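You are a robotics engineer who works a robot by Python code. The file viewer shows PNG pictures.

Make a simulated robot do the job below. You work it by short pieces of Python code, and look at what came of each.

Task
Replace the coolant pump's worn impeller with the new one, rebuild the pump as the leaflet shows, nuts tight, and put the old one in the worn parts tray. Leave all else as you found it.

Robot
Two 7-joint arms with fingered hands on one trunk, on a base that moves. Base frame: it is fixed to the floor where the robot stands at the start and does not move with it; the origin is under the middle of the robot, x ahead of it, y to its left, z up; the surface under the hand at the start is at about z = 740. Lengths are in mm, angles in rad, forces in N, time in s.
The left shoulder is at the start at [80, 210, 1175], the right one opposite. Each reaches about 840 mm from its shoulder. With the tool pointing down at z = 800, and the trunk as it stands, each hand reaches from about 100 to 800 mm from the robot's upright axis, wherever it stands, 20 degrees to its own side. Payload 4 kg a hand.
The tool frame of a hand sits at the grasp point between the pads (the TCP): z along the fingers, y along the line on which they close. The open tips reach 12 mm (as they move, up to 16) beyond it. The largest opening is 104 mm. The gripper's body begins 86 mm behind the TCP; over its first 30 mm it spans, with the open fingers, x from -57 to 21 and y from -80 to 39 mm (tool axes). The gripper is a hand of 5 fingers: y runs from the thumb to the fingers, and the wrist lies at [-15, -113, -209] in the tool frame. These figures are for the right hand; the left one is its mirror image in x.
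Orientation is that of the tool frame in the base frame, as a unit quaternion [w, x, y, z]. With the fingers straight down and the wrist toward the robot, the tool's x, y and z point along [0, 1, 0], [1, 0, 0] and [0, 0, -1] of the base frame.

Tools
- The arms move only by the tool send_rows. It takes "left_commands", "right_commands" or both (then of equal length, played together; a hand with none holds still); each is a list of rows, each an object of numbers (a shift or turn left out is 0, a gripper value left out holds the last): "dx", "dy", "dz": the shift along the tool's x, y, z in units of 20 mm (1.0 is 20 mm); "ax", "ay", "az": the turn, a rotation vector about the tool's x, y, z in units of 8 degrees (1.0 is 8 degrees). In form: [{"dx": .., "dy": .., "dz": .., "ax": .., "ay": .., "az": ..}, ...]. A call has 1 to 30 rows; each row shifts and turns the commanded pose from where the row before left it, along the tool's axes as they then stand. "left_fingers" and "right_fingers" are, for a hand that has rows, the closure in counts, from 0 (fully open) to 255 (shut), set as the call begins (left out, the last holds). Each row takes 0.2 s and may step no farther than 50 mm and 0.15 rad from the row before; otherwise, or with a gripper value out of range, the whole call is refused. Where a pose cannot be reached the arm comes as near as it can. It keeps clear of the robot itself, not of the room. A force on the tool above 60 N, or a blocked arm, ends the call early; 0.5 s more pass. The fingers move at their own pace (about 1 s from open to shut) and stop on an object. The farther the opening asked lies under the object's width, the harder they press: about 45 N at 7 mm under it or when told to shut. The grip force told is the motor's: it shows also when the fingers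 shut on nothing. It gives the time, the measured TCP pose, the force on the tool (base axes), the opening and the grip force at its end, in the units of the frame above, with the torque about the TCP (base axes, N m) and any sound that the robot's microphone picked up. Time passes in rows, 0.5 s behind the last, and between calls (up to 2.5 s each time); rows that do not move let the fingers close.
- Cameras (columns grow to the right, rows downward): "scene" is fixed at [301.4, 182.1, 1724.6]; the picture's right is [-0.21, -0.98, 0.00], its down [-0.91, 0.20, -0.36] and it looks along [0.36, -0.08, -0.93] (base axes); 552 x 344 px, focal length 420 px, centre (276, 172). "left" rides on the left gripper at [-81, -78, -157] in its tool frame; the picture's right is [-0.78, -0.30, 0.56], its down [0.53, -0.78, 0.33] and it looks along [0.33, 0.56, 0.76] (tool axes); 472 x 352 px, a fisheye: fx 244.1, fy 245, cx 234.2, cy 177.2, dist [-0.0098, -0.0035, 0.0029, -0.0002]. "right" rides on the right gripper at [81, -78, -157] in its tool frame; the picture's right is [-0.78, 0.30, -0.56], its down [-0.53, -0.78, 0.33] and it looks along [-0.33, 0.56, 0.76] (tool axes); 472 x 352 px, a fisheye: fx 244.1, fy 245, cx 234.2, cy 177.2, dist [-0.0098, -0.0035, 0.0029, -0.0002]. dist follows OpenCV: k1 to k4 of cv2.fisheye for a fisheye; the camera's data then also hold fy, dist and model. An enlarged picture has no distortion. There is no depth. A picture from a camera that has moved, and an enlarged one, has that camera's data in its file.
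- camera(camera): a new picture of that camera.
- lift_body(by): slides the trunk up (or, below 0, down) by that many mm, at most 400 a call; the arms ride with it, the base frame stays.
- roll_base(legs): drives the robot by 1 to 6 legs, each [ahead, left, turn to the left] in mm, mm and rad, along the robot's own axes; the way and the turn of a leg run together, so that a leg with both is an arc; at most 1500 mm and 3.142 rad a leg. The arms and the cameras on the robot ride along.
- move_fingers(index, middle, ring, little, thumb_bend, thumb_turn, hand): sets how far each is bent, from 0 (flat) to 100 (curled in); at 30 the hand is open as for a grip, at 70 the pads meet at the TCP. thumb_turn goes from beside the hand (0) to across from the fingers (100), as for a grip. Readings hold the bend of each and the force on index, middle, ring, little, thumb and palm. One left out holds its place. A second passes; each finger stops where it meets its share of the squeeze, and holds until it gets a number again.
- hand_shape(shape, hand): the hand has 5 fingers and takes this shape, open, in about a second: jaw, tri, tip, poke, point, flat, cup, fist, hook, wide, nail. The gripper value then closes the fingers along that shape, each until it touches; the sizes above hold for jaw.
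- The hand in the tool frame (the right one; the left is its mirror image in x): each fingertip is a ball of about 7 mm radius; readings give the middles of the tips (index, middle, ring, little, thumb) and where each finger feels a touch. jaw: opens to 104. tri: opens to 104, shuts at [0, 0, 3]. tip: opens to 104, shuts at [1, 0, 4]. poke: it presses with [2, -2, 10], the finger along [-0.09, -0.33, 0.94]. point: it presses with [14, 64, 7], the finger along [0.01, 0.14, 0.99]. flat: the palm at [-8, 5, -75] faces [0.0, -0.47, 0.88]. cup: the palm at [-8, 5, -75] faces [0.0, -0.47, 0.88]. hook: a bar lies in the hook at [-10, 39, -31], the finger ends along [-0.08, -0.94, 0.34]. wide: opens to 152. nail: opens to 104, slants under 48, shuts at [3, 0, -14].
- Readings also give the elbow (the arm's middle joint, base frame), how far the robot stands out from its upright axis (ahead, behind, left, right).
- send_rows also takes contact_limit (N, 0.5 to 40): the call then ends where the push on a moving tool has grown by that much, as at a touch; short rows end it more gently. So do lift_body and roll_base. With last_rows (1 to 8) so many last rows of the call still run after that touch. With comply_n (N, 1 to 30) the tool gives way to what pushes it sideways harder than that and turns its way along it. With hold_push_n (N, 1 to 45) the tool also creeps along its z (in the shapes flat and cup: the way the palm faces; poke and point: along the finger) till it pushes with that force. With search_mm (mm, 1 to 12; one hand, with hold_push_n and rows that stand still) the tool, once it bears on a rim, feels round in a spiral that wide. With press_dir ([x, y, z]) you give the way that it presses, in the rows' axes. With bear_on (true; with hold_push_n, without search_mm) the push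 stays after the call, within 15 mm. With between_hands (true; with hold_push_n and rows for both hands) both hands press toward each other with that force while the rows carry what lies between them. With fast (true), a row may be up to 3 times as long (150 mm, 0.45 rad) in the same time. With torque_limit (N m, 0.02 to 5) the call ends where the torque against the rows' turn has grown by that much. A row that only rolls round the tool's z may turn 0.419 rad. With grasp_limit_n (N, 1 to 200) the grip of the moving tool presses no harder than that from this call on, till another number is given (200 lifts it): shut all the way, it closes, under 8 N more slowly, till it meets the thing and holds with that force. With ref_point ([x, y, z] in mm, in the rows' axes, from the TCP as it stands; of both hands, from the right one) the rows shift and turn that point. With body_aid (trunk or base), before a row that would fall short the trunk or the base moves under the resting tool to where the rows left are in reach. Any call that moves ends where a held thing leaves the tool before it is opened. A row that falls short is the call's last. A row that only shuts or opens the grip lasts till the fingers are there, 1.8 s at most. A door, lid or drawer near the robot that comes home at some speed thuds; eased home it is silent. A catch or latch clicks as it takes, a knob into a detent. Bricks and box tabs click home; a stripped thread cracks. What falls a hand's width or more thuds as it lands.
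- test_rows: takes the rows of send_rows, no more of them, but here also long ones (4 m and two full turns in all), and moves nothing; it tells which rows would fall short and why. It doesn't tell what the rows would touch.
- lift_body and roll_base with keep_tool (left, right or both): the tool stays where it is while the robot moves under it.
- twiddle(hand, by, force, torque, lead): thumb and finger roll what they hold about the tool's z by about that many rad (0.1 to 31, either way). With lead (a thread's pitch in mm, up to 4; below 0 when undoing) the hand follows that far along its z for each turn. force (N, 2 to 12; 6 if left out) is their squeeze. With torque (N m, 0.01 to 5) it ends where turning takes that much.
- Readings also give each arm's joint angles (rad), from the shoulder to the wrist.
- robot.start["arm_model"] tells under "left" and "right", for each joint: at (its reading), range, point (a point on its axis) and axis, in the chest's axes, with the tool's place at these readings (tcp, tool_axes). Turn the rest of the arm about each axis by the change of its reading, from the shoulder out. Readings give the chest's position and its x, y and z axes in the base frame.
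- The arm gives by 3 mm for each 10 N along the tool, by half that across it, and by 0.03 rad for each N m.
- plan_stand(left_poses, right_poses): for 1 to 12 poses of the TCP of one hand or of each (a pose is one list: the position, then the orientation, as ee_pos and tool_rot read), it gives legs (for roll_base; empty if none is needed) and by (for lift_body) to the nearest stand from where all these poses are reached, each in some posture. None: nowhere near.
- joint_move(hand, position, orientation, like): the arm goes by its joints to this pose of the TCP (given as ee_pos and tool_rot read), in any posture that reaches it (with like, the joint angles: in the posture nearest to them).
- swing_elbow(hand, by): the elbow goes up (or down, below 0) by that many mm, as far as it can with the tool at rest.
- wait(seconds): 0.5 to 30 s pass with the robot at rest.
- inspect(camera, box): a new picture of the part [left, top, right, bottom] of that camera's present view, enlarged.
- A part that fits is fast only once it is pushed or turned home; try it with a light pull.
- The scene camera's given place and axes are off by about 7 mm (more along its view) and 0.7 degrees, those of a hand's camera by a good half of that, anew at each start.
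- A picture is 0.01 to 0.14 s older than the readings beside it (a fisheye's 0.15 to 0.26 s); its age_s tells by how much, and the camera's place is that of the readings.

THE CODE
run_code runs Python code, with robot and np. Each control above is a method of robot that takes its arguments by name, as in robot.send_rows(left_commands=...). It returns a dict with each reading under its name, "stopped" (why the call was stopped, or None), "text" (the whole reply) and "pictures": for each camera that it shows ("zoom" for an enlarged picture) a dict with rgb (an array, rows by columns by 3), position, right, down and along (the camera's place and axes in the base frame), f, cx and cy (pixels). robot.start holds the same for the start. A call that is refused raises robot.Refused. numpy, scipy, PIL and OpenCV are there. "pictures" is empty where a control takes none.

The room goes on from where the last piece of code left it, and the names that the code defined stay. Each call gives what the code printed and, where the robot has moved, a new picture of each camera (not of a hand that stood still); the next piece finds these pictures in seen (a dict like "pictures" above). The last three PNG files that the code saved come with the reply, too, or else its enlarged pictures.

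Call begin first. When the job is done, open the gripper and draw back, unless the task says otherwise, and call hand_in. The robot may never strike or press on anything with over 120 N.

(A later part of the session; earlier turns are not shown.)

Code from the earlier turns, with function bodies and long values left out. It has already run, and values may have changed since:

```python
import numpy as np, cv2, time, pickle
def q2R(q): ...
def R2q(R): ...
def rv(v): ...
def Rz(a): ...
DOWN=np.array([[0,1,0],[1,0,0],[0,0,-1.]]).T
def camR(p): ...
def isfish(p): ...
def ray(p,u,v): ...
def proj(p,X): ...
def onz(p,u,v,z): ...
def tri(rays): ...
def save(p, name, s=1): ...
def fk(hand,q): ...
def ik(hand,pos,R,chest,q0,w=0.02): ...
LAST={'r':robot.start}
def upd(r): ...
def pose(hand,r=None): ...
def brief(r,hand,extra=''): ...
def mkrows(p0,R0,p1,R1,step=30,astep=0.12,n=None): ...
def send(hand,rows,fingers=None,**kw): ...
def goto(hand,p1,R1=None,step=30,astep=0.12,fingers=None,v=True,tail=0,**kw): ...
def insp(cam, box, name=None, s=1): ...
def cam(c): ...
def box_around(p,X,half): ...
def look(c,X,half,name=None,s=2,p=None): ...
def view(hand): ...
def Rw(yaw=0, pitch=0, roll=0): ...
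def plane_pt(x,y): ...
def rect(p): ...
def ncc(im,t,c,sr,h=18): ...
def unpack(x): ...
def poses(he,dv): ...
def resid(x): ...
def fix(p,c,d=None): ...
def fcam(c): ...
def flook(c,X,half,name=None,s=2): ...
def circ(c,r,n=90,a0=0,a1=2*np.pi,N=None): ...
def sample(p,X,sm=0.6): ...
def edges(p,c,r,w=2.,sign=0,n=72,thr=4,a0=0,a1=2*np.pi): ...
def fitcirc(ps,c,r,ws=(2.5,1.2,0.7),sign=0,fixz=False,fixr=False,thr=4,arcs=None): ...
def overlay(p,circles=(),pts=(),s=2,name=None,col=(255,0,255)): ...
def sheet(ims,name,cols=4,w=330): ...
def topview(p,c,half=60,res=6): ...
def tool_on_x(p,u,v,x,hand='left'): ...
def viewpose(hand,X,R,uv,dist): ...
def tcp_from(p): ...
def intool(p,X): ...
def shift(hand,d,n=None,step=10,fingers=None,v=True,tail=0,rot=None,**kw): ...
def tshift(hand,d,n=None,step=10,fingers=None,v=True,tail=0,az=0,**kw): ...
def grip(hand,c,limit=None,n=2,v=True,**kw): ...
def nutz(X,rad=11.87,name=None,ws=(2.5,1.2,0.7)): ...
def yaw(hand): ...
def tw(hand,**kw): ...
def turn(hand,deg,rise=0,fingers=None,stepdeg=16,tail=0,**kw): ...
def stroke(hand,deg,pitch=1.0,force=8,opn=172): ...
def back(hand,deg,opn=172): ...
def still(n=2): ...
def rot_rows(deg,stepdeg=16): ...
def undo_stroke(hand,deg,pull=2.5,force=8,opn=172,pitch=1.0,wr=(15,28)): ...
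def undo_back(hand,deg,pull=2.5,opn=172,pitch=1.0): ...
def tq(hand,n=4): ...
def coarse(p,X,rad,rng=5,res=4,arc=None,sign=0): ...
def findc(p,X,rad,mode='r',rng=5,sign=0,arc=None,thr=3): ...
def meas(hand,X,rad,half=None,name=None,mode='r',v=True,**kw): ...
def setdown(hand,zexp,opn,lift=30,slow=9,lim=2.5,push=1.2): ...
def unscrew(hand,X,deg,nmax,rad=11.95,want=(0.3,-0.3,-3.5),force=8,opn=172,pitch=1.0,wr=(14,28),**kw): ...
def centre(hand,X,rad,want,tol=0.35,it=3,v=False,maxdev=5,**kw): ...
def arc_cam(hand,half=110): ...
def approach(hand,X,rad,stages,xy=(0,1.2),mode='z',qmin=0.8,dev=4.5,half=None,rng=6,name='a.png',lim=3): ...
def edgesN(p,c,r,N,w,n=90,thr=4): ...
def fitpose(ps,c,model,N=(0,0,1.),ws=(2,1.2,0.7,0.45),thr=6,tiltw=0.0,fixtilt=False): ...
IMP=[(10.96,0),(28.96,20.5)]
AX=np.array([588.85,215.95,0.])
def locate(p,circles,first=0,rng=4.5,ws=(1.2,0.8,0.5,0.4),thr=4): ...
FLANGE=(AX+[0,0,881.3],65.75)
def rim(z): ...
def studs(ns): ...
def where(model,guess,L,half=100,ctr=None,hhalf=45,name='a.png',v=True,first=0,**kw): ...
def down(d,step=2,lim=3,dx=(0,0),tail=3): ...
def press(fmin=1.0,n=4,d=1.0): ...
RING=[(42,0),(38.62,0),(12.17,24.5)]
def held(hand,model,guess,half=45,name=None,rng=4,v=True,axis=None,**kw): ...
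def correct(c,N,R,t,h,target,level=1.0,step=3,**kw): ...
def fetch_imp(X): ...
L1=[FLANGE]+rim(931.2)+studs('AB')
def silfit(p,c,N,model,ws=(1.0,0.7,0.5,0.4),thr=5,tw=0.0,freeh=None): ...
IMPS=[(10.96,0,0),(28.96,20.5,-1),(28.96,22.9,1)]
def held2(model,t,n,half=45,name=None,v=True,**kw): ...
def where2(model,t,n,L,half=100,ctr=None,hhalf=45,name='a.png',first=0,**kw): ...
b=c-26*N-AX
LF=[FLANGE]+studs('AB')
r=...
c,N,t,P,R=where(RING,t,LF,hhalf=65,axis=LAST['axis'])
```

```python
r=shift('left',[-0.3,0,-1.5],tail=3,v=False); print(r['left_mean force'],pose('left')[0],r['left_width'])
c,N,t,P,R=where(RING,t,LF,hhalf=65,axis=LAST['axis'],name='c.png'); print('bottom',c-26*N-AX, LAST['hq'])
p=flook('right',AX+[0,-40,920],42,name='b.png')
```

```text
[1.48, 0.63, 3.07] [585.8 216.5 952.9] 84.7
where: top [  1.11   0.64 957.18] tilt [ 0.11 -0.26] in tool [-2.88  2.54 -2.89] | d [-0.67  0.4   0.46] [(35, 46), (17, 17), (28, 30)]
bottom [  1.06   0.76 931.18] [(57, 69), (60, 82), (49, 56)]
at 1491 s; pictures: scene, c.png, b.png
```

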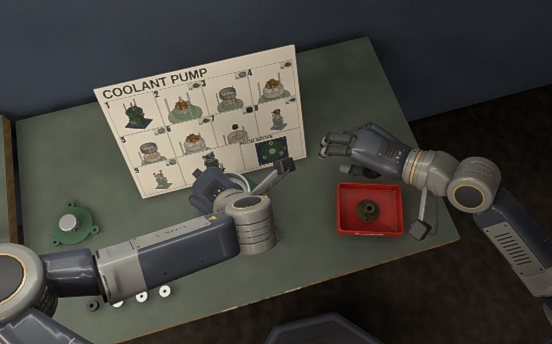

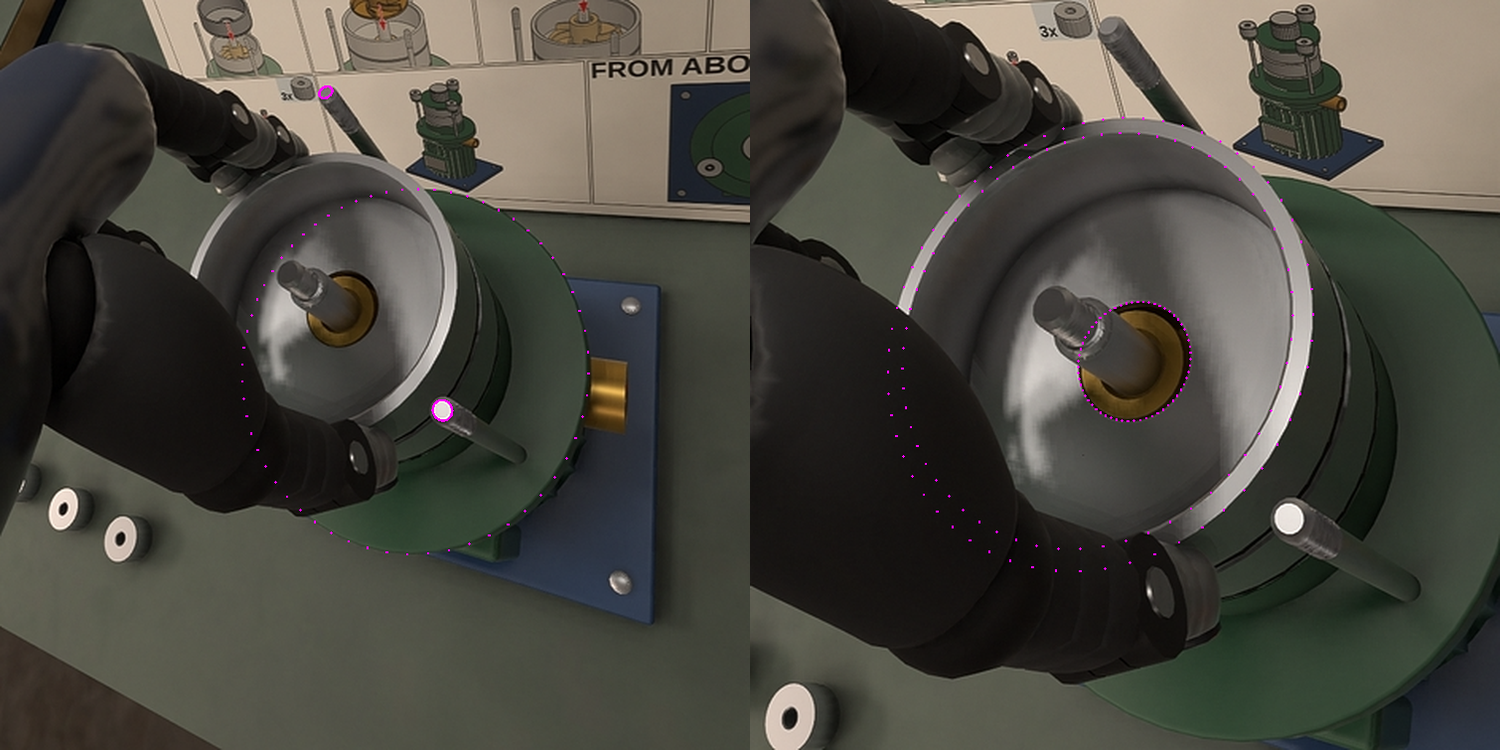

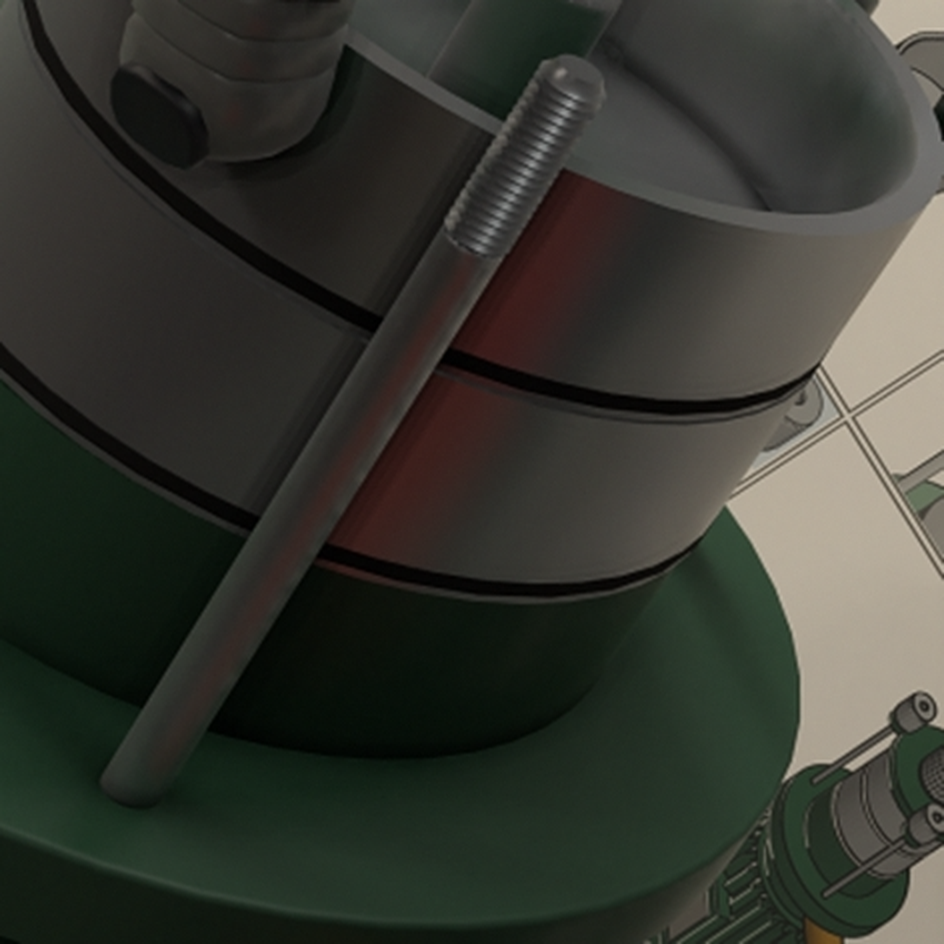

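```python
r=shift('left',[-0.6,-0.3,2.2],tail=3,v=False); print(r['left_mean force'],pose('left')[0],r['left_width'])
def ringpos():
    cs=[]
    for k in range(2):
        c,N,t1,P,R=where(RING,t,LF,hhalf=65,axis=LAST['axis'],name='c.png',v=False); cs.append(c-AX)
    print('ring top',np.mean(cs,0),'tilt',np.degrees(N[:2])); return np.mean(cs,0)
e=ringpos()
```

```text
[0.47, 0.38, -0.06] [584.7 216.8 954.7] 84.7
ring top [ -0.37   0.02 957.71] tilt [ 0.02 -0.01]
at 1492 s; pictures: scene, c.png
```

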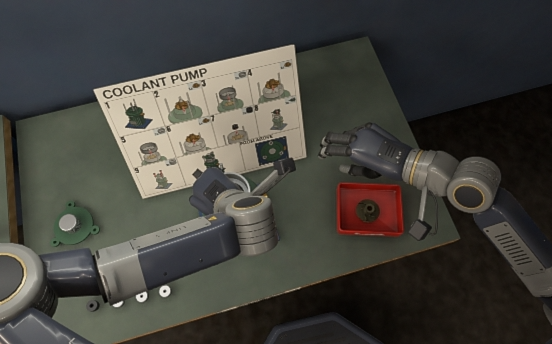

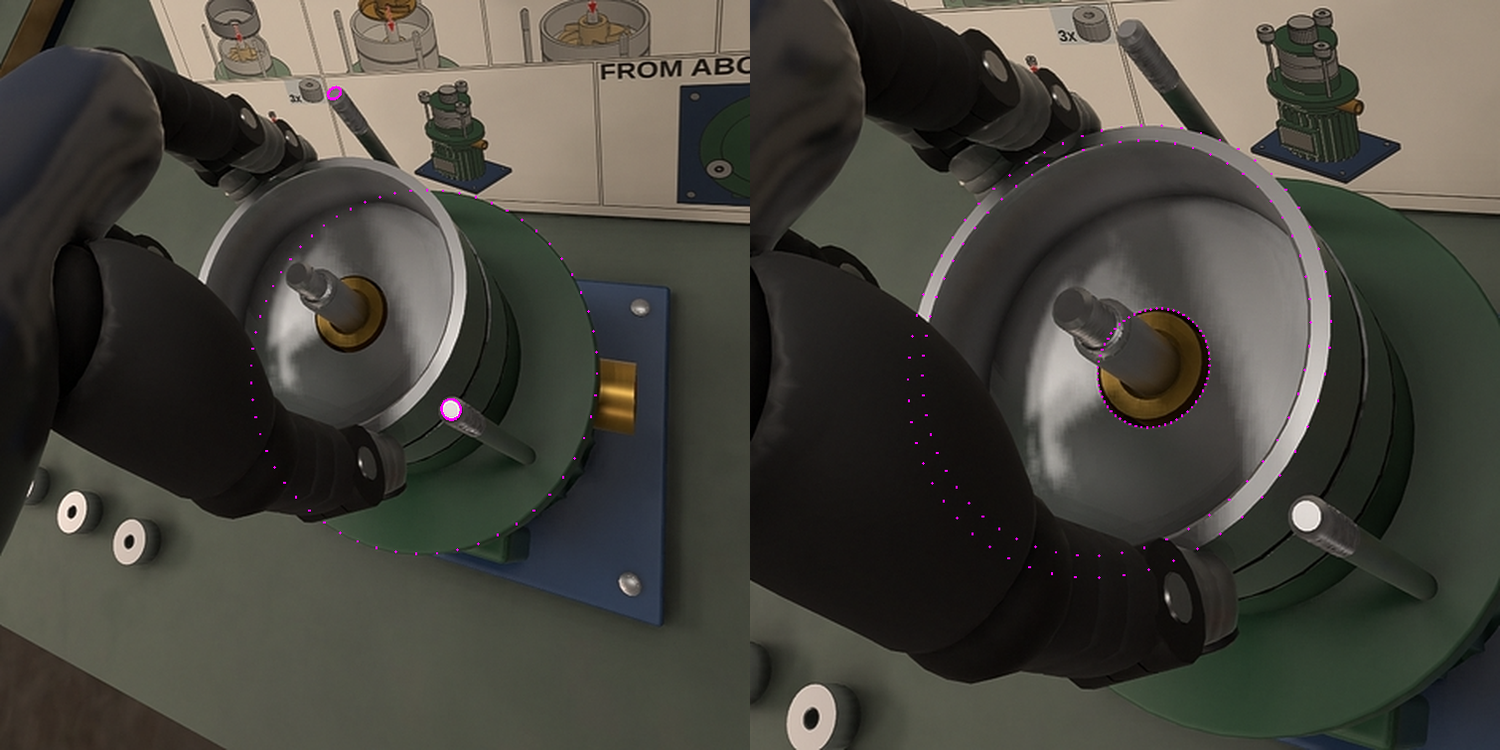

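```python
r=grip('left',8,n=3)
r=shift('left',[0,0,30],step=4,contact_limit=3,tail=1)
if not r['stopped']:
    r=shift('left',[0,0,20],step=10,contact_limit=4,tail=0)
    r=goto('left',[AX[0],AX[1],1030],Rw(37),step=10,astep=0.05,tail=2)
    p=flook('left',AX+[0,0,930],100); pc,d,q=locate(p,LF); print(d,q)
    c,N,q=fitpose([pc],AX+[0,0,957.2],RING)[:3]; print(c-AX,np.degrees(N[:2]),q)
    L2=[FLANGE]+rim(957.2)+studs('AB')
    overlay(pc,L2,name='a.png')
    flook('right',AX+[0,0,935],75,name='b.png')
```

```text
grip t=1493.4 left p=[585.3 215.7 952.7] rot=[-8.09 -4.46 37.  ] F=[ 0.2  0.  -0.1] T=[ 0.    0.   -0.01] w=96.7 g=0.1 ff=[0.0, 0.0, 0.1, 0.1, 0.0, 0.0] stop=None 
   tips [[-8.9, 57.1, 2.6], [8.7, 57.1, 5.1], [25.1, -7.5, -56.1], [36.0, -9.2, -61.8], [0.2, -58.1, 1.5]]
 t=1495.6 left p=[584.9 216.  984.6] rot=[-8.09 -4.46 37.  ] F=[0.1 0.5 0.3] T=[-0.03  0.02 -0.01] w=96.7 g=0.0 ff=[0.1, 0.0, 0.0, 0.1, 0.1, 0.0] stop=None 
 t=1496.8 left p=[ 584.3  215.4 1003.4] rot=[-8.17 -4.37 37.05] F=[0.  0.7 0.3] T=[-0.02  0.05  0.01] w=96.7 g=0.0 ff=[0.0, 0.1, 0.1, 0.1, 0.0, 0.1] stop=None 
 t=1498.3 left p=[ 589.1  216.9 1032.3] rot=[-0.33 -0.33 37.28] F=[-0.1  0.  -0.8] T=[-0.02  0.01  0.02] w=96.7 g=0.1 ff=[0.0, 0.0, 0.1, 0.0, 0.1, 0.1] stop=None 
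[-1.58  0.25 -1.96] [(48, 67), (17, 23), (13, 20)]
[ -0.77  -1.02 958.36] [ 0.02 -0.04] [(100, 119), (74, 97), (47, 55)]
at 1498 s; pictures: scene, left, a.png, b.png
```

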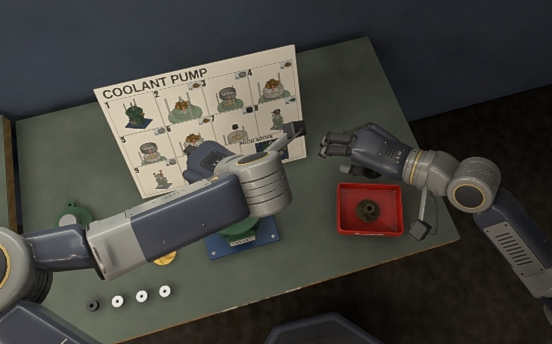

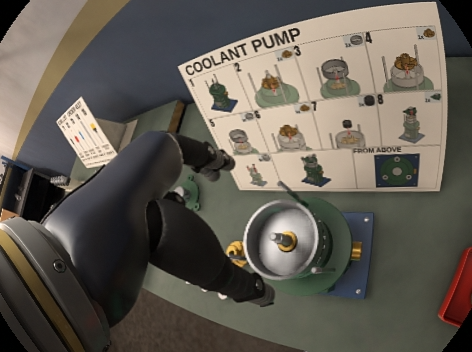

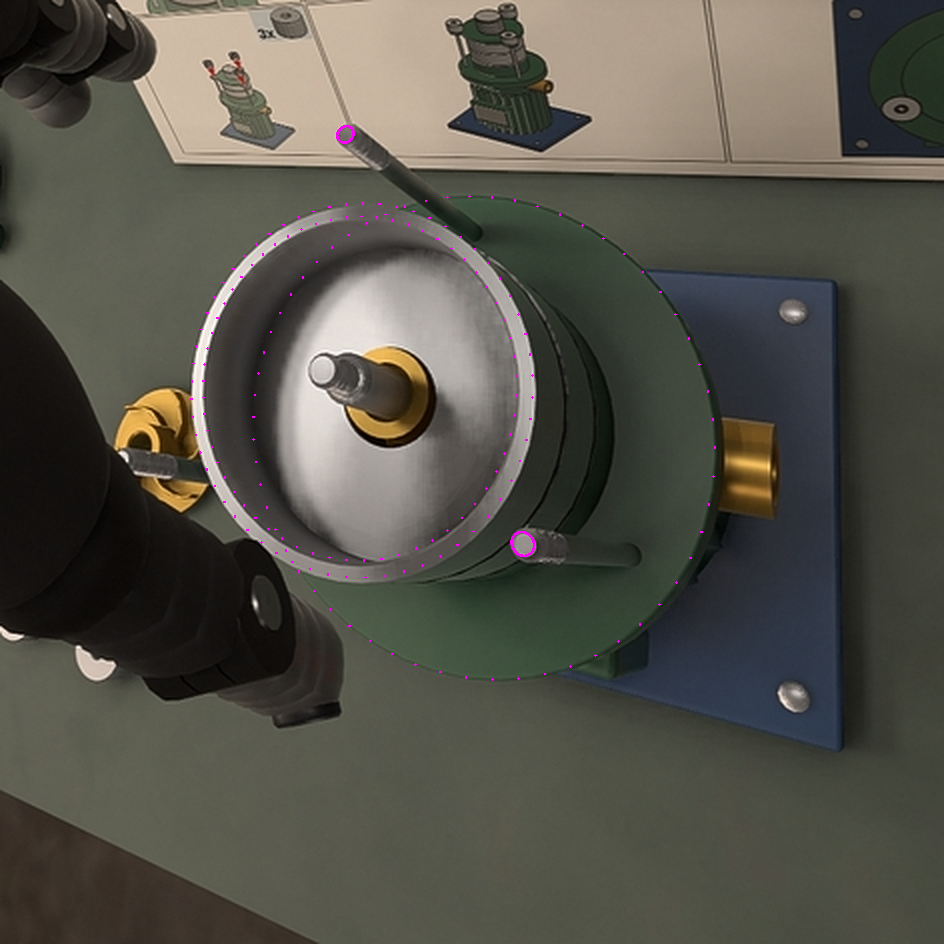

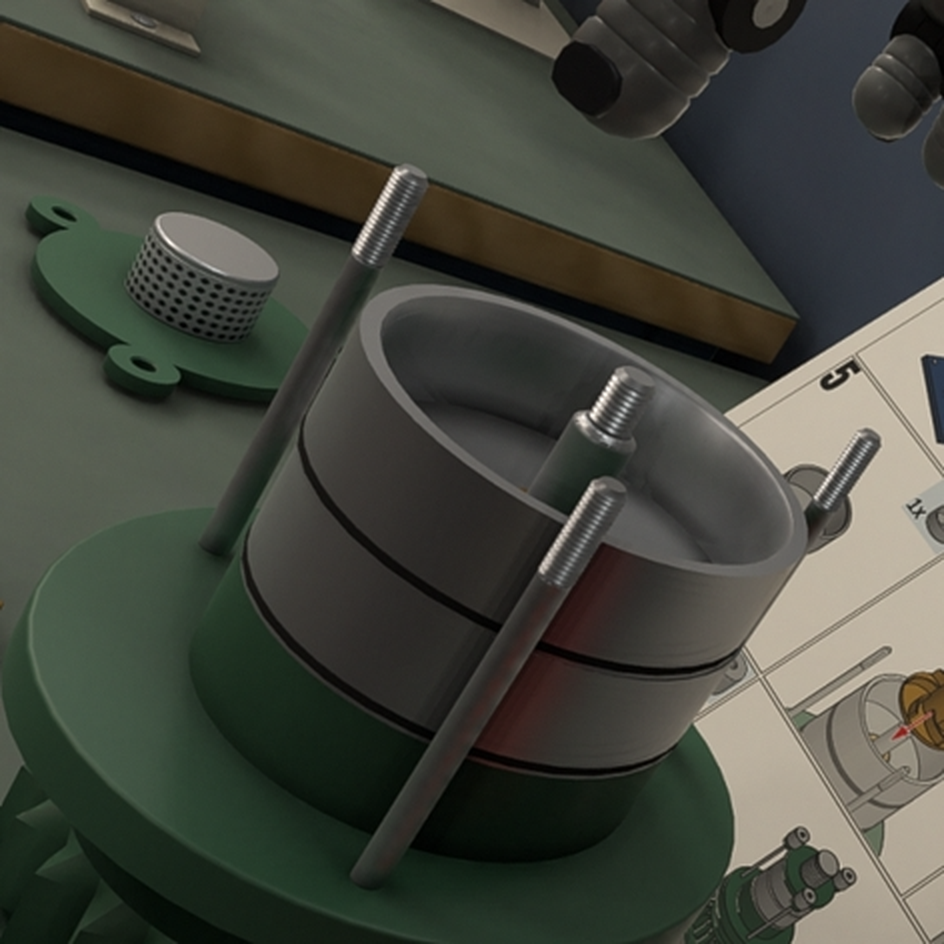

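```python
p=flook('left',AX+[0,0,950],70); pc,d,q=locate(flook('left',AX+[0,0,930],100),LF); p=dict(p); p['position']=p['position']-d
c1,r1,q1,m=fitcirc([p],AX+[0,0,957.2],42,ws=(1.5,1,0.6),fixz=True); print('ring',c1-AX,r1,q1)
c2,r2,q2,m=fitcirc([p],AX+[0,0,970],3.0,ws=(1,0.7,0.5),fixz=True); print('tip',c2-AX,r2,q2)
r=goto('left',[560,390,1020],Rw(10),step=25,astep=0.08,tail=0,fingers=165)
X=np.array([551.1,398.5,768.])
r=goto('left',[X[0],X[1],830],DOWN,step=20,tail=1); print(r['left_elbow'])
c,t=approach('left',X,10.96,(30,12),xy=(0.3,0.5),name='c.png')
t,n,c,N,p,im=held2(IMPS,t,[0,0,1],name='b.png')
```

```text
ring [ -0.65  -0.41 957.2 ] 42.157936919287486 0.9722222222222222
tip [  0.13   0.4  970.  ] 3.1985713448486854 0.9682539682539683
 t=1500.3 left p=[ 561.6  388.7 1018.4] rot=[-0.16  0.    9.98] F=[ 0.5 -0.1 -0.5] T=[0.01 0.03 0.01] w=34.2 g=0.2 ff=[0.0, 0.0, 0.0, 0.0, 0.0, 0.1] stop=None 
 t=1502.8 left p=[549.1 402.5 829.8] rot=[ 0.16  0.32 -0.49] F=[-0.9  0.4 -0.5] T=[ 0.   -0.02  0.05] w=34.2 g=0.0 ff=[0.0, 0.1, 0.1, 0.0, 0.1, 0.1] stop=None 
[213.9, 569.4, 1175.8]
meas left: c=[547.48 398.84 768.  ] r=10.87 q=0.97 n=68 tool=[-3.81 -0.26 61.92]
meas left: c=[548.29 398.88 768.  ] r=10.91 q=1.00 n=68 tool=[ 2.41  0.5  31.5 ]
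meas left: c=[547.8  400.06 768.  ] r=10.93 q=0.96 n=67 tool=[ 0.91 -0.16 11.36]
held2: tool [ 1.33  0.28 12.24] axis in tool [-0.12  0.31] tilt world [-0.04  0.08] [(51, 54), (57, 66), (44, 49)]
at 1507 s; pictures: scene, left, c.png, b.png
```

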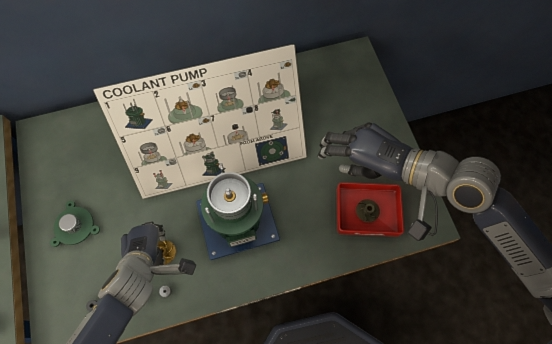

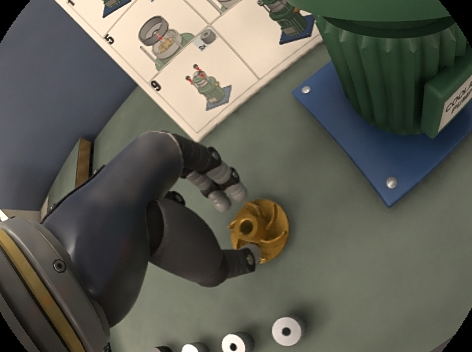

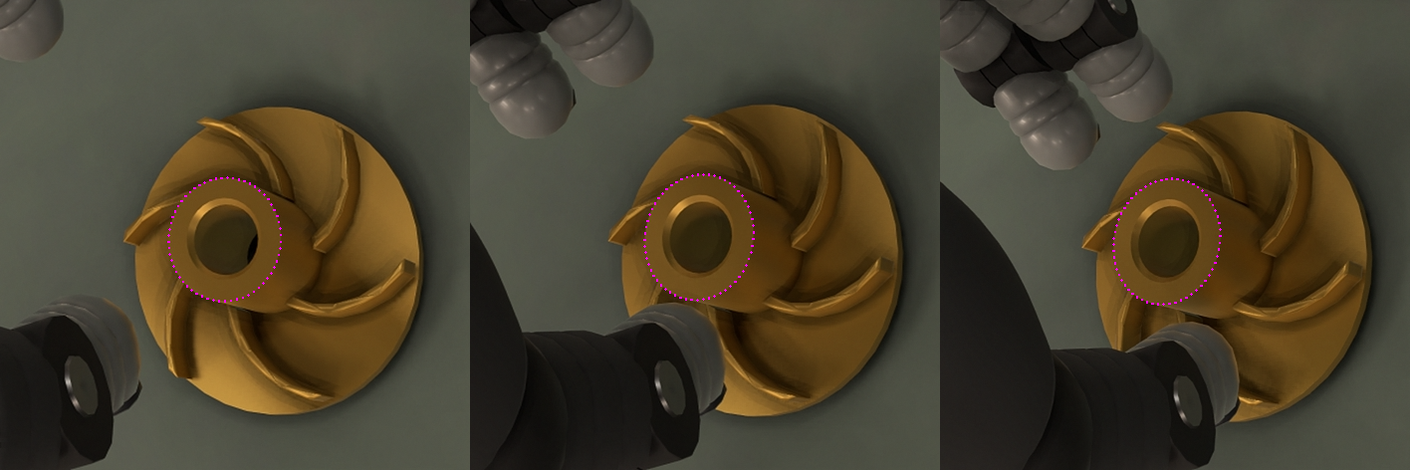

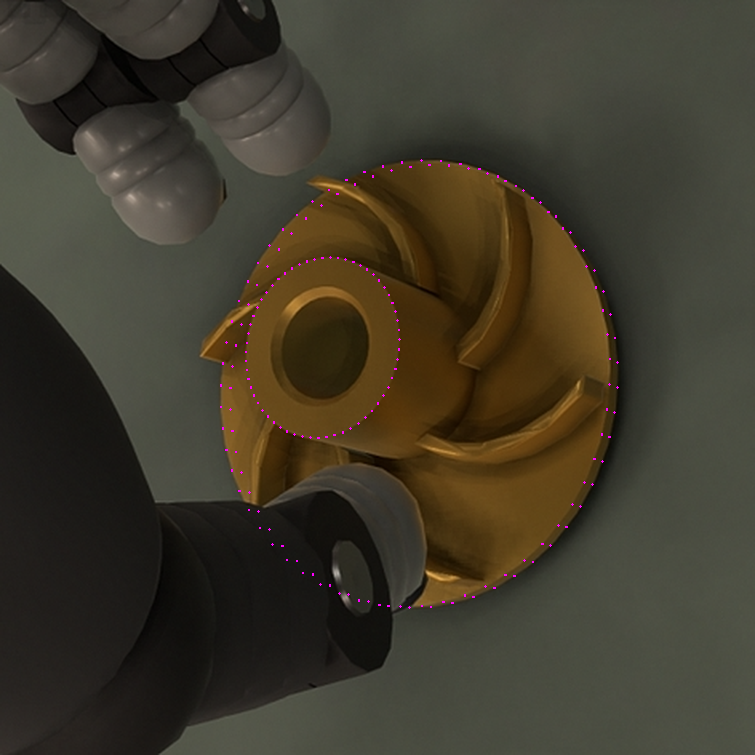

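```python
r=tshift('left',t-[0.5,0.3,-1.0],step=3,contact_limit=3,tail=2); assert not r['stopped']
t,n,c,N,p=held('left',IMP,[0.5,0.3,-1.6],fixtilt=True)
t,n,c,N,p,im=held2(IMPS,t,[0,0,1])
for i in range(2):
    e=t-[0.5,0.3,-1.9]
    if abs(e[2])<0.7 and np.abs(e[:2]).max()<1.2: break
    r=tshift('left',e,tail=2,v=False)
    t,n,c,N,p=held('left',IMP,[0.5,0.3,-1.9],fixtilt=True); t,n,c,N,p,im=held2(IMPS,t,[0,0,1])
r=grip('left',255,limit=10,n=4); print(r.get('left_touch'))
if r['left_width']<18:
    r=tshift('left',[0,0,-30],step=4,tail=3); print(r['left_mean force'],r.get('left_touch'))
t,n,c,N,p,im=held2(IMPS,[0.55,0.4,t[2]],[0,0,1],name='b.png',ws=(1.5,1,0.7,0.5,0.4))
```

```text
t=1508.1 left p=[548.6 400.2 764.4] rot=[ 0.16  0.32 -0.24] F=[0.8 0.2 0. ] T=[ 0.01  0.01 -0.02] w=34.2 g=0.1 ff=[0.0, 0.1, 0.0, 0.1, 0.0, 0.2] stop=None 
held: tool [-0.16  1.15 -2.08] tilt world (deg, x,y) [0. 0.] axis in tool [-0.24  0.36] [(49, 54), (82, 95)]
held2: tool [-0.16  1.2  -2.01] axis in tool [-0.16  0.31] tilt world [ 0.05 -0.08] [(50, 53), (54, 60), (42, 46)]
grip t=1509.9 left p=[548.6 400.3 764.1] rot=[ 0.16  0.32 -0.24] F=[-0.1 -0.4  0.7] T=[-0.03  0.   -0.02] w=12.8 g=7.1 ff=[4.2, 3.8, 0.0, 0.1, 7.3, 0.1] stop=None 
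   tips [[-10.0, 13.1, 4.1], [9.8, 13.3, 4.1], [25.1, -7.5, -60.0], [36.4, -7.8, -66.8], [0.4, -15.8, 2.3]]
[[-6.1, 8.4, 4.1], [4.8, 8.8, 4.5], None, None, [-1.0, -10.2, 3.3]]
 t=1512.2 left p=[549.1 399.2 795.7] rot=[ 0.16  0.32 -0.24] F=[ 1.  -0.9 -1.5] T=[0.01 0.   0.05] w=10.9 g=9.9 ff=[5.7, 4.4, 0.0, 0.1, 9.5, 0.0] stop=None 
[0.0, 0.04, -0.81] [[-6.0, 8.3, 3.9], [5.7, 8.5, 3.7], None, None, [-1.1, -9.6, 2.9]]
held2: tool [ 0.33  0.68 -1.89] axis in tool [1.25 0.22] tilt world [ 0.07 -1.43] [(40, 46), (42, 57), (48, 51)]
at 1512 s; pictures: scene, left, b.png
```

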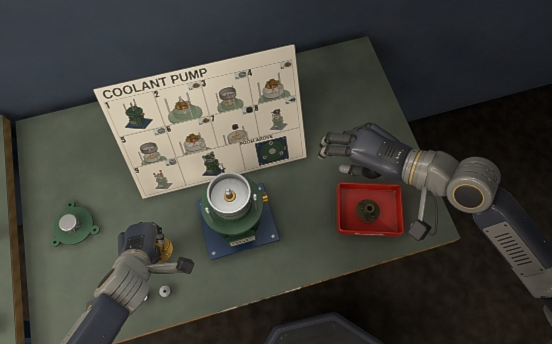

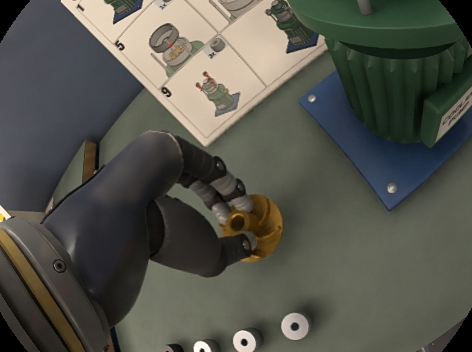

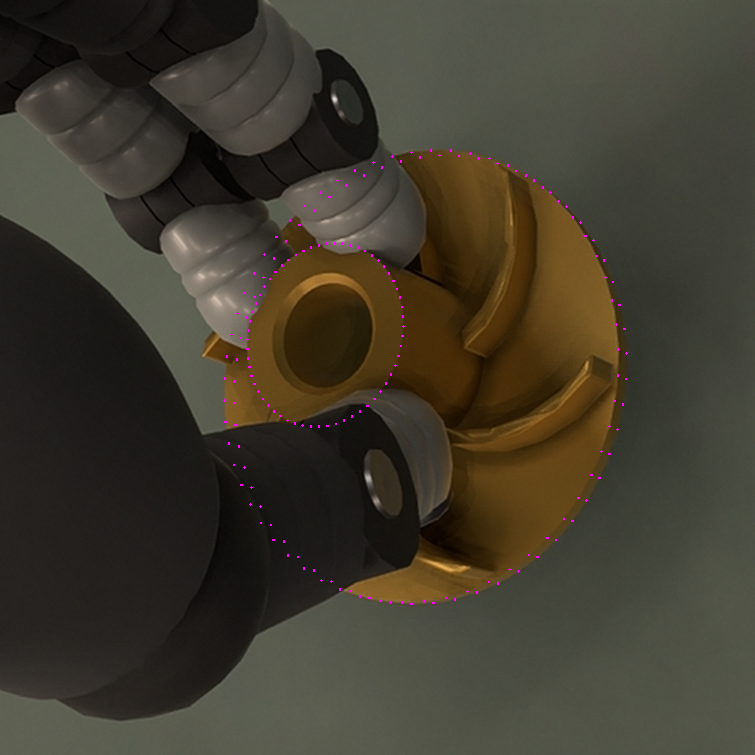

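```python
r=goto('left',[549,405,1030],DOWN,step=18,tail=1)
r=goto('left',[AX[0],AX[1],1025],Rw(37),step=14,astep=0.06,tail=3); print(r['left_elbow'],r.get('left_touch'))
L2=[FLANGE]+[(x+[-0.6,-0.4,0],r_) for x,r_ in rim(957.2)]+studs('AB')
c,N,t,n,P,R=where2(IMPS,t,n,L2,ws=(1.5,1,0.7,0.5,0.4)); print('bottom',c-26*N-AX)
if np.abs(np.degrees(N[:2])).max()<5:
    r=correct(c,N,R,t,26,AX+[0,0,978],contact_limit=3); brief(r,'left')
    c,N,t,n,P,R=where2(IMPS,t,n,L2,name='b.png'); b=c-26*N-AX; print('bottom',b)
```

```text
t=1515.4 left p=[ 548.1  405.7 1030.2] rot=[-0.08 -0.08 -0.24] F=[-0.3 -0.7 -0.5] T=[-0.01  0.   -0.02] w=11.2 g=10.0 ff=[5.8, 5.5, 0.0, 0.1, 10.1, 0.0] stop=None 
 t=1518.9 left p=[ 589.   213.3 1025.5] rot=[ 0.25 -0.08 37.13] F=[ 0.8 -0.4 -1.7] T=[-0.01  0.01  0.  ] w=11.2 g=10.4 ff=[5.9, 5.6, 0.0, 0.1, 10.1, 0.0] stop=None 
[429.7, 446.2, 1283.5] [[-6.6, 8.7, 3.7], [5.7, 8.7, 4.0], None, None, [0.2, -9.3, 3.8]]
held2: tool [ 0.59  0.84 -2.09] axis in tool [ 0.7  -0.69] tilt world [ 0.89 -0.46] [(42, 54), (46, 59), (51, 53)]
where2: top [   1.83   -1.31 1026.99] tilt [ 0.89 -0.46] | d [-0.09  0.96  0.23] [(29, 58), (86, 90), (63, 77), (18, 19), (19, 26)]
bottom [   1.43   -1.11 1001.  ]
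 t=1521.1 left p=[ 588.4  215.5 1000.8] rot=[-0.66 -0.49 37.02] F=[ 0.6  0.7 -0.9] T=[-0.05  0.03 -0.02] w=11.1 g=10.3 ff=[7.8, 6.9, 0.0, 0.0, 10.3, 0.1] stop=None 
held2: tool [ 0.91  1.05 -1.87] axis in tool [-0.04 -1.75] tilt world [0.67 1.4 ] [(35, 47), (39, 55), (52, 54)]
where2: top [   0.15    1.69 1002.51] tilt [0.67 1.4 ] | d [-0.39  0.31 -0.  ] [(47, 55), (72, 86), (68, 80), (14, 18), (19, 26)]
bottom [ -0.16   1.05 976.52]
at 1521 s; pictures: scene, left, a.png, b.png
```

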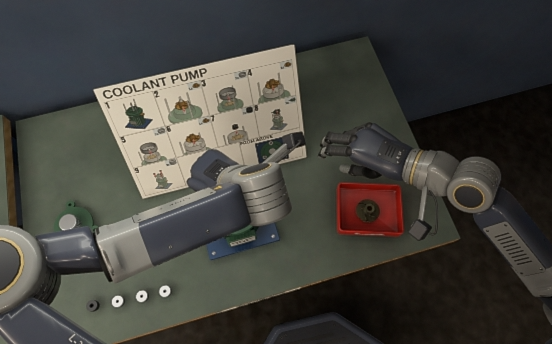

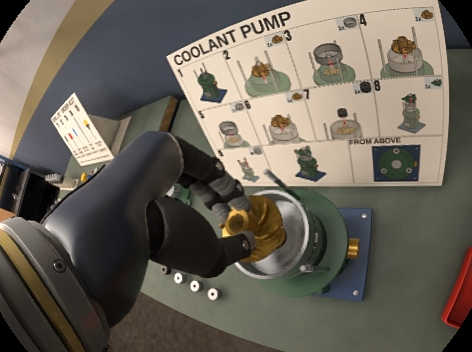

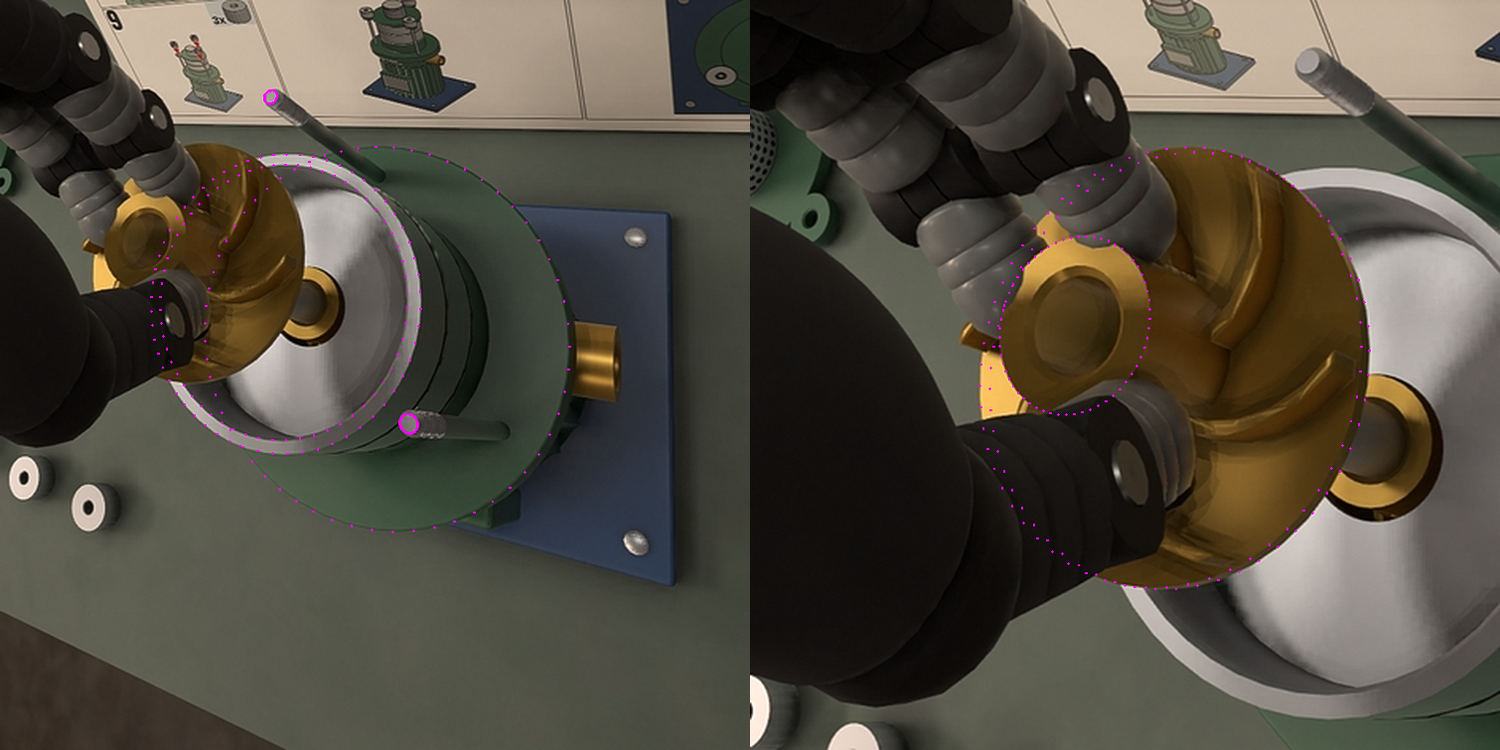

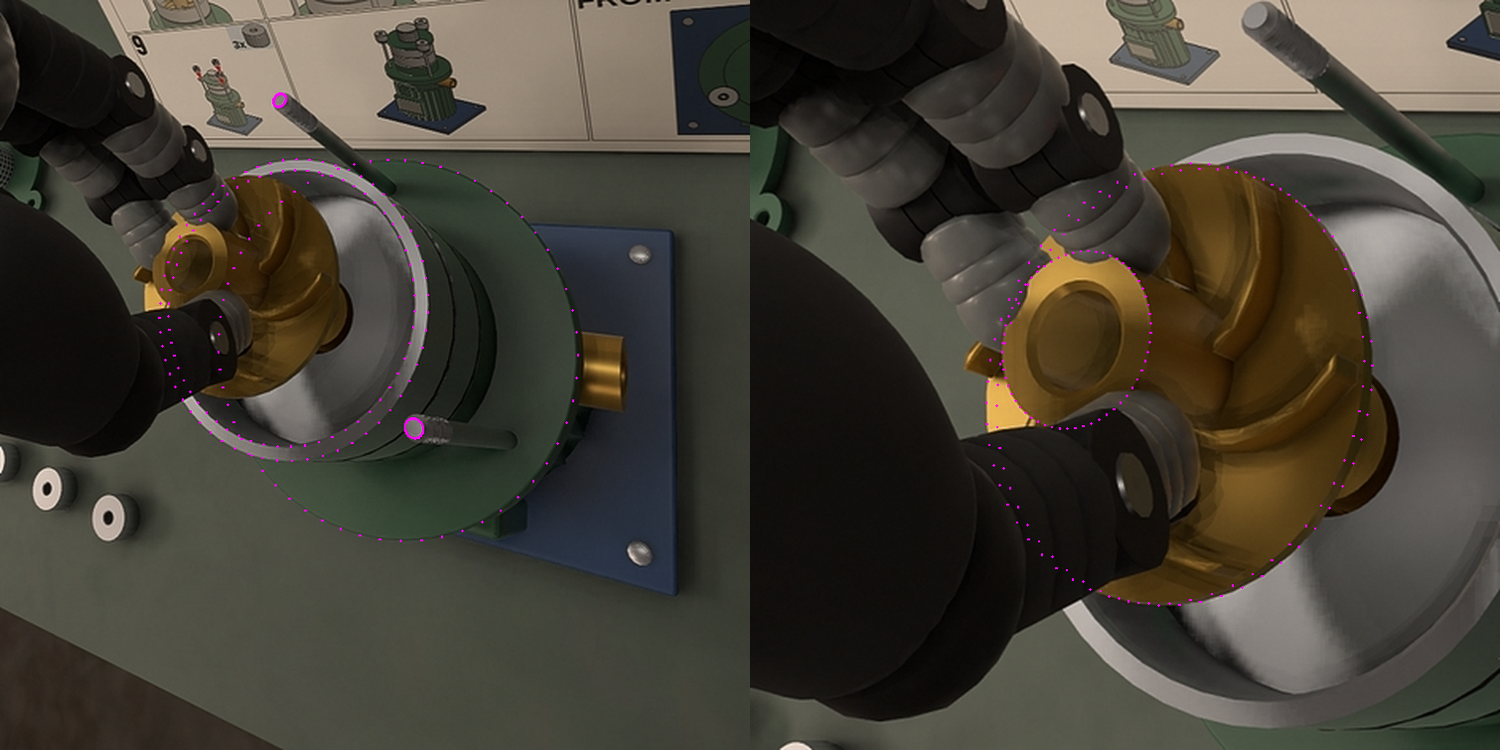

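```python
r=correct(c,N,R,t,26,AX+[-0.1,0.3,964],step=2,contact_limit=3); brief(r,'left')
c,N,t,n,P,R=where2(IMPS,t,n,L2); b=c-26*N-AX; print('bottom',b)
if not r['stopped'] and np.hypot(*b[:2])<1.5:
    r=down(18,dx=-0.8*(b[:2]-[-0.2,0.3]))
    c,N,t,n,P,R=where2(IMPS,t,n,L2,name='b.png'); b=c-26*N-AX; print('bottom',b)
```

```text
t=1523.7 left p=[587.5 215.8 989.4] rot=[ 0.41 -1.73 36.92] F=[ 0.   0.1 -0.7] T=[-0.01  0.    0.  ] w=12.2 g=9.8 ff=[7.1, 6.8, 0.0, 0.0, 9.5, 0.0] stop=None 
held2: tool [ 1.18  0.95 -2.05] axis in tool [ 0.02 -2.35] tilt world [0.49 0.31] [(40, 45), (39, 50), (56, 56)]
where2: top [ -0.65   1.   990.97] tilt [0.49 0.31] | d [-1.28  1.4   0.83] [(33, 43), (88, 93), (67, 79), (13, 16), (16, 25)]
bottom [ -0.87   0.86 964.97]
down 18 [590.1 214.9 970. ] F [0.39, -0.9, -1.01] w 12.5 None
held2: tool [ 1.04  0.69 -2.46] axis in tool [-1.29 -2.62] tilt world [-0.08  1.69] [(43, 47), (24, 40), (49, 52)]
where2: top [  0.19   0.57 972.67] tilt [-0.08  1.69] | d [-1.31 -0.69 -0.81] [(58, 69), (72, 79), (42, 75), (20, 22), (20, 24)]
bottom [  0.22  -0.2  946.68]
at 1527 s; pictures: scene, left, a.png, b.png
```

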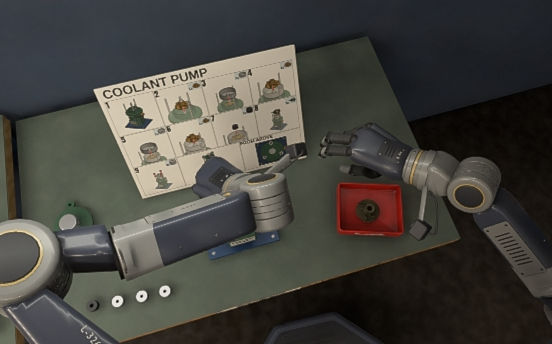

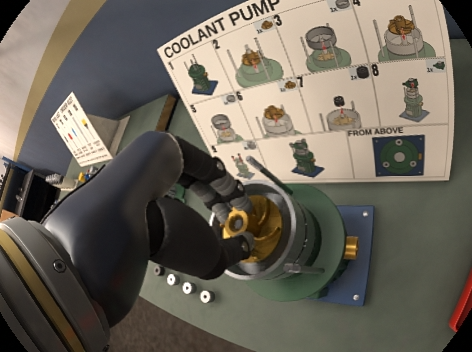

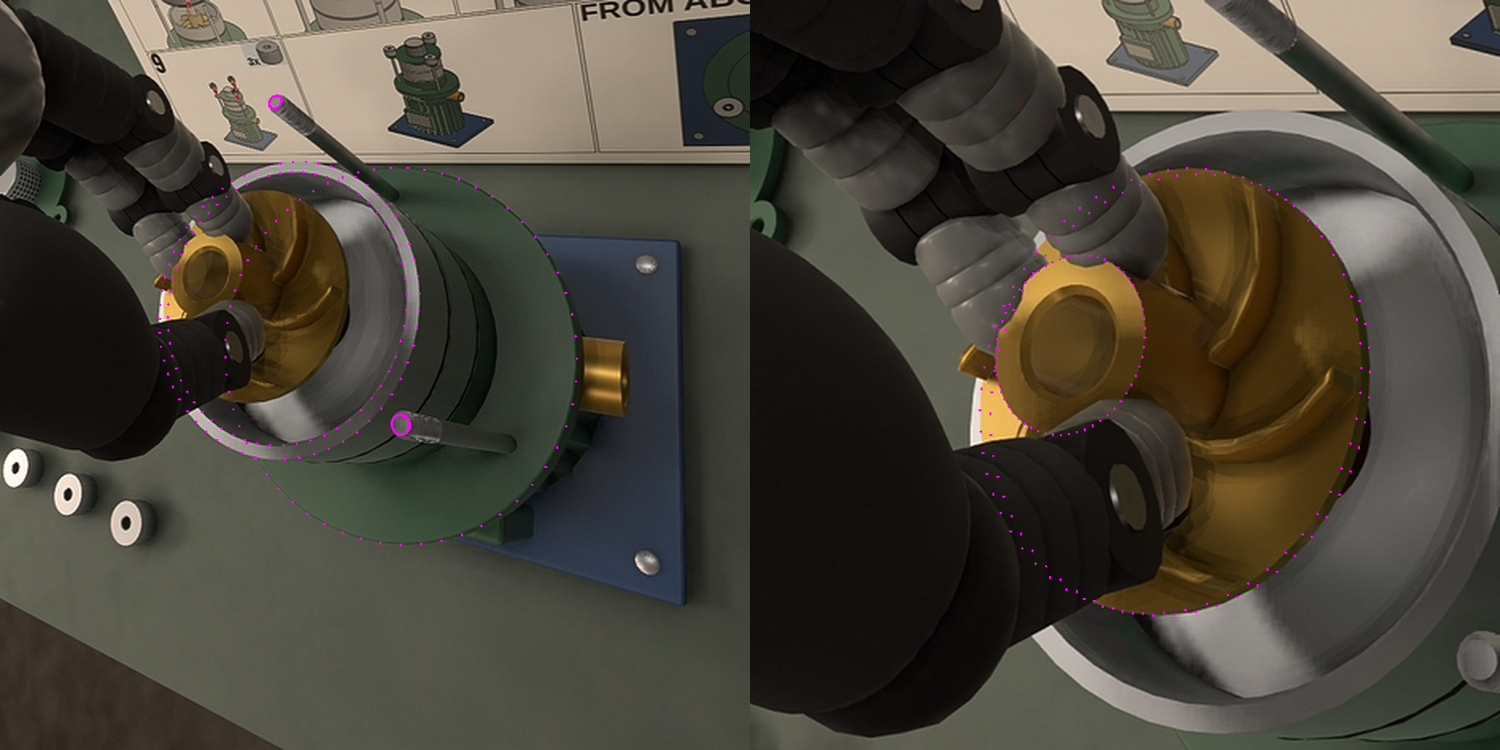

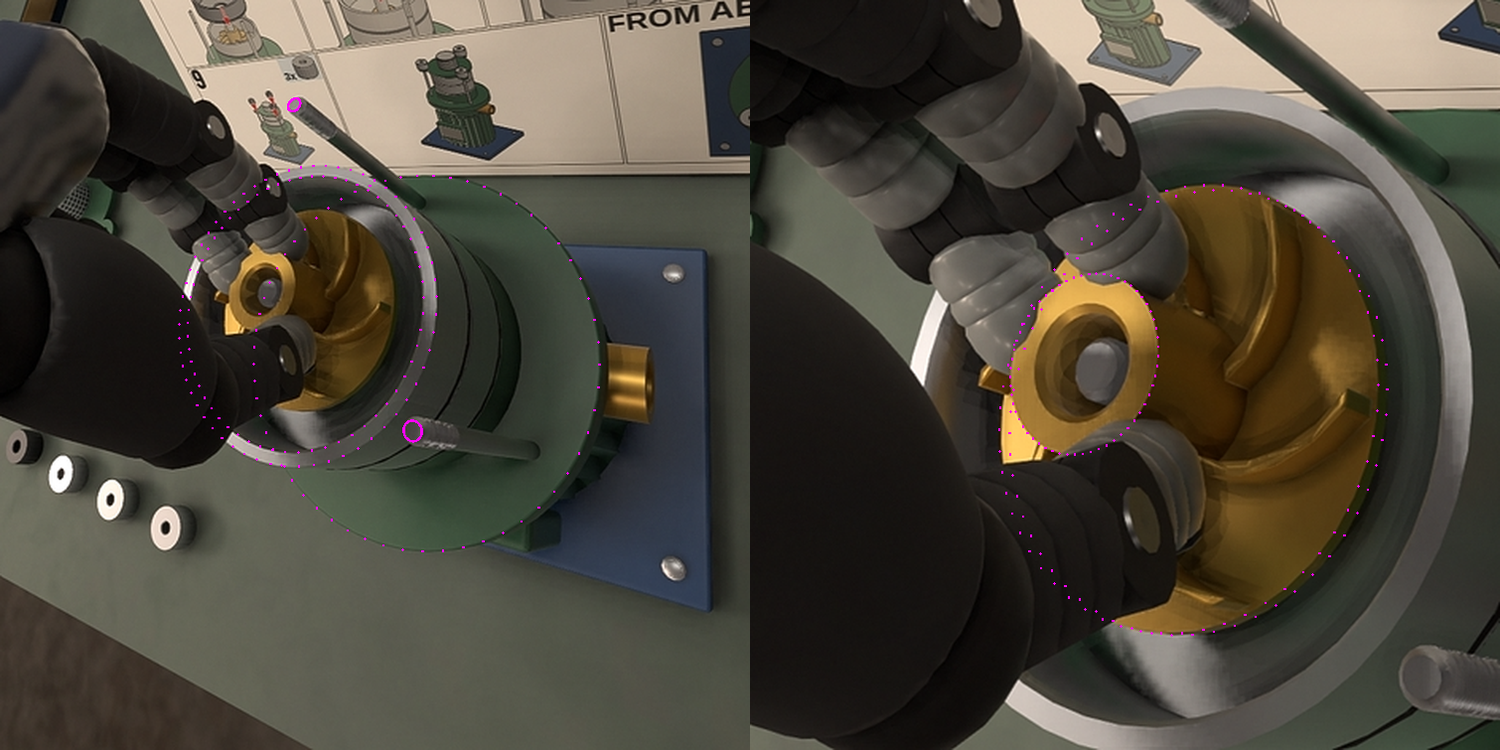

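```python
r=down(c[2]-960.0+2,step=1.5,lim=2.5,dx=(-0.3,0))
r=press()
c,N,t,n,P,R=where2(IMPS,t,n,L2,name='c.png')
if abs(c[2]-960)<1.3:
    r=grip('left',183,n=3)
    r=shift('left',[0,0,30],step=4,contact_limit=4,tail=1)
    assert not r['stopped']
    r=goto('left',[AX[0],AX[1],1025],Rw(37),step=10,tail=2)
    p=flook('left',AX+[0,0,930],100); pc,d,q=locate(p,L2); print(d,q)
    c,N,q,m=silfit(pc,AX+[0,0,960],[0,0,1],IMPS); print('hub top',c-AX,np.degrees(N[:2]),q)
    overlay(pc,L2+[(c,10.96)],name='a.png')
    flook('right',AX+[0,0,950],55,name='b.png')
```

```text
down 14.671500617416086 [588.6 215.  956.6] F [-0.9, -0.4, -0.3] w 12.9 stopped in row 11 (left hand): the force on the tool changed by as much as was asked; the commanded pose now lies on the row's line, as far along as the tool got
  press [-0.21, -0.12, 0.95] [588.7 214.9 956.4]
  press [-0.5, 0.17, 3.3] [588.7 214.8 956.2]
held2: tool [ 0.77  0.37 -2.73] axis in tool [ 0.14 -1.67] tilt world [-0.01 -0.07] [(43, 45), (42, 59), (44, 50)]
where2: top [ -0.13  -0.06 959.43] tilt [-0.01 -0.07] | d [-1.24 -0.73 -1.42] [(55, 70), (67, 79), (42, 76), (16, 19), (20, 22)]
grip t=1533.7 left p=[588.8 214.8 956.6] rot=[ 0.49 -1.65 37.02] F=[ 0.1 -0.4 -0.3] T=[-0.01 -0.05  0.02] w=30.6 g=0.1 ff=[0.0, 0.1, 0.0, 0.0, 0.0, 0.1] stop=None 
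   tips [[-8.7, 21.8, 3.6], [7.5, 21.6, 4.0], [24.4, -6.7, -55.2], [37.0, -7.7, -63.0], [0.3, -22.9, 3.9]]
 t=1535.7 left p=[587.8 214.5 983.8] rot=[ 0.49 -1.65 37.02] F=[-0.2  0.2 -0.1] T=[ 0.03 -0.01  0.01] w=30.6 g=0.1 ff=[0.1, 0.1, 0.0, 0.0, 0.0, 0.1] stop=None 
 t=1537.1 left p=[ 588.4  216.6 1026.6] rot=[ 0.25  0.08 36.92] F=[-0.4  0.1 -0.2] T=[ 0.02  0.03 -0.01] w=30.6 g=0.0 ff=[0.0, 0.1, 0.0, 0.0, 0.0, 0.0] stop=None 
[-0.85  0.21  1.1 ] [(32, 49), (98, 106), (81, 90), (20, 24), (27, 30)]
hub top [  0.03   1.07 957.61] [-0.18 -0.31] [(44, 54), (48, 68), (14, 40)]
at 1537 s; pictures: scene, left, c.png, a.png, b.png
```

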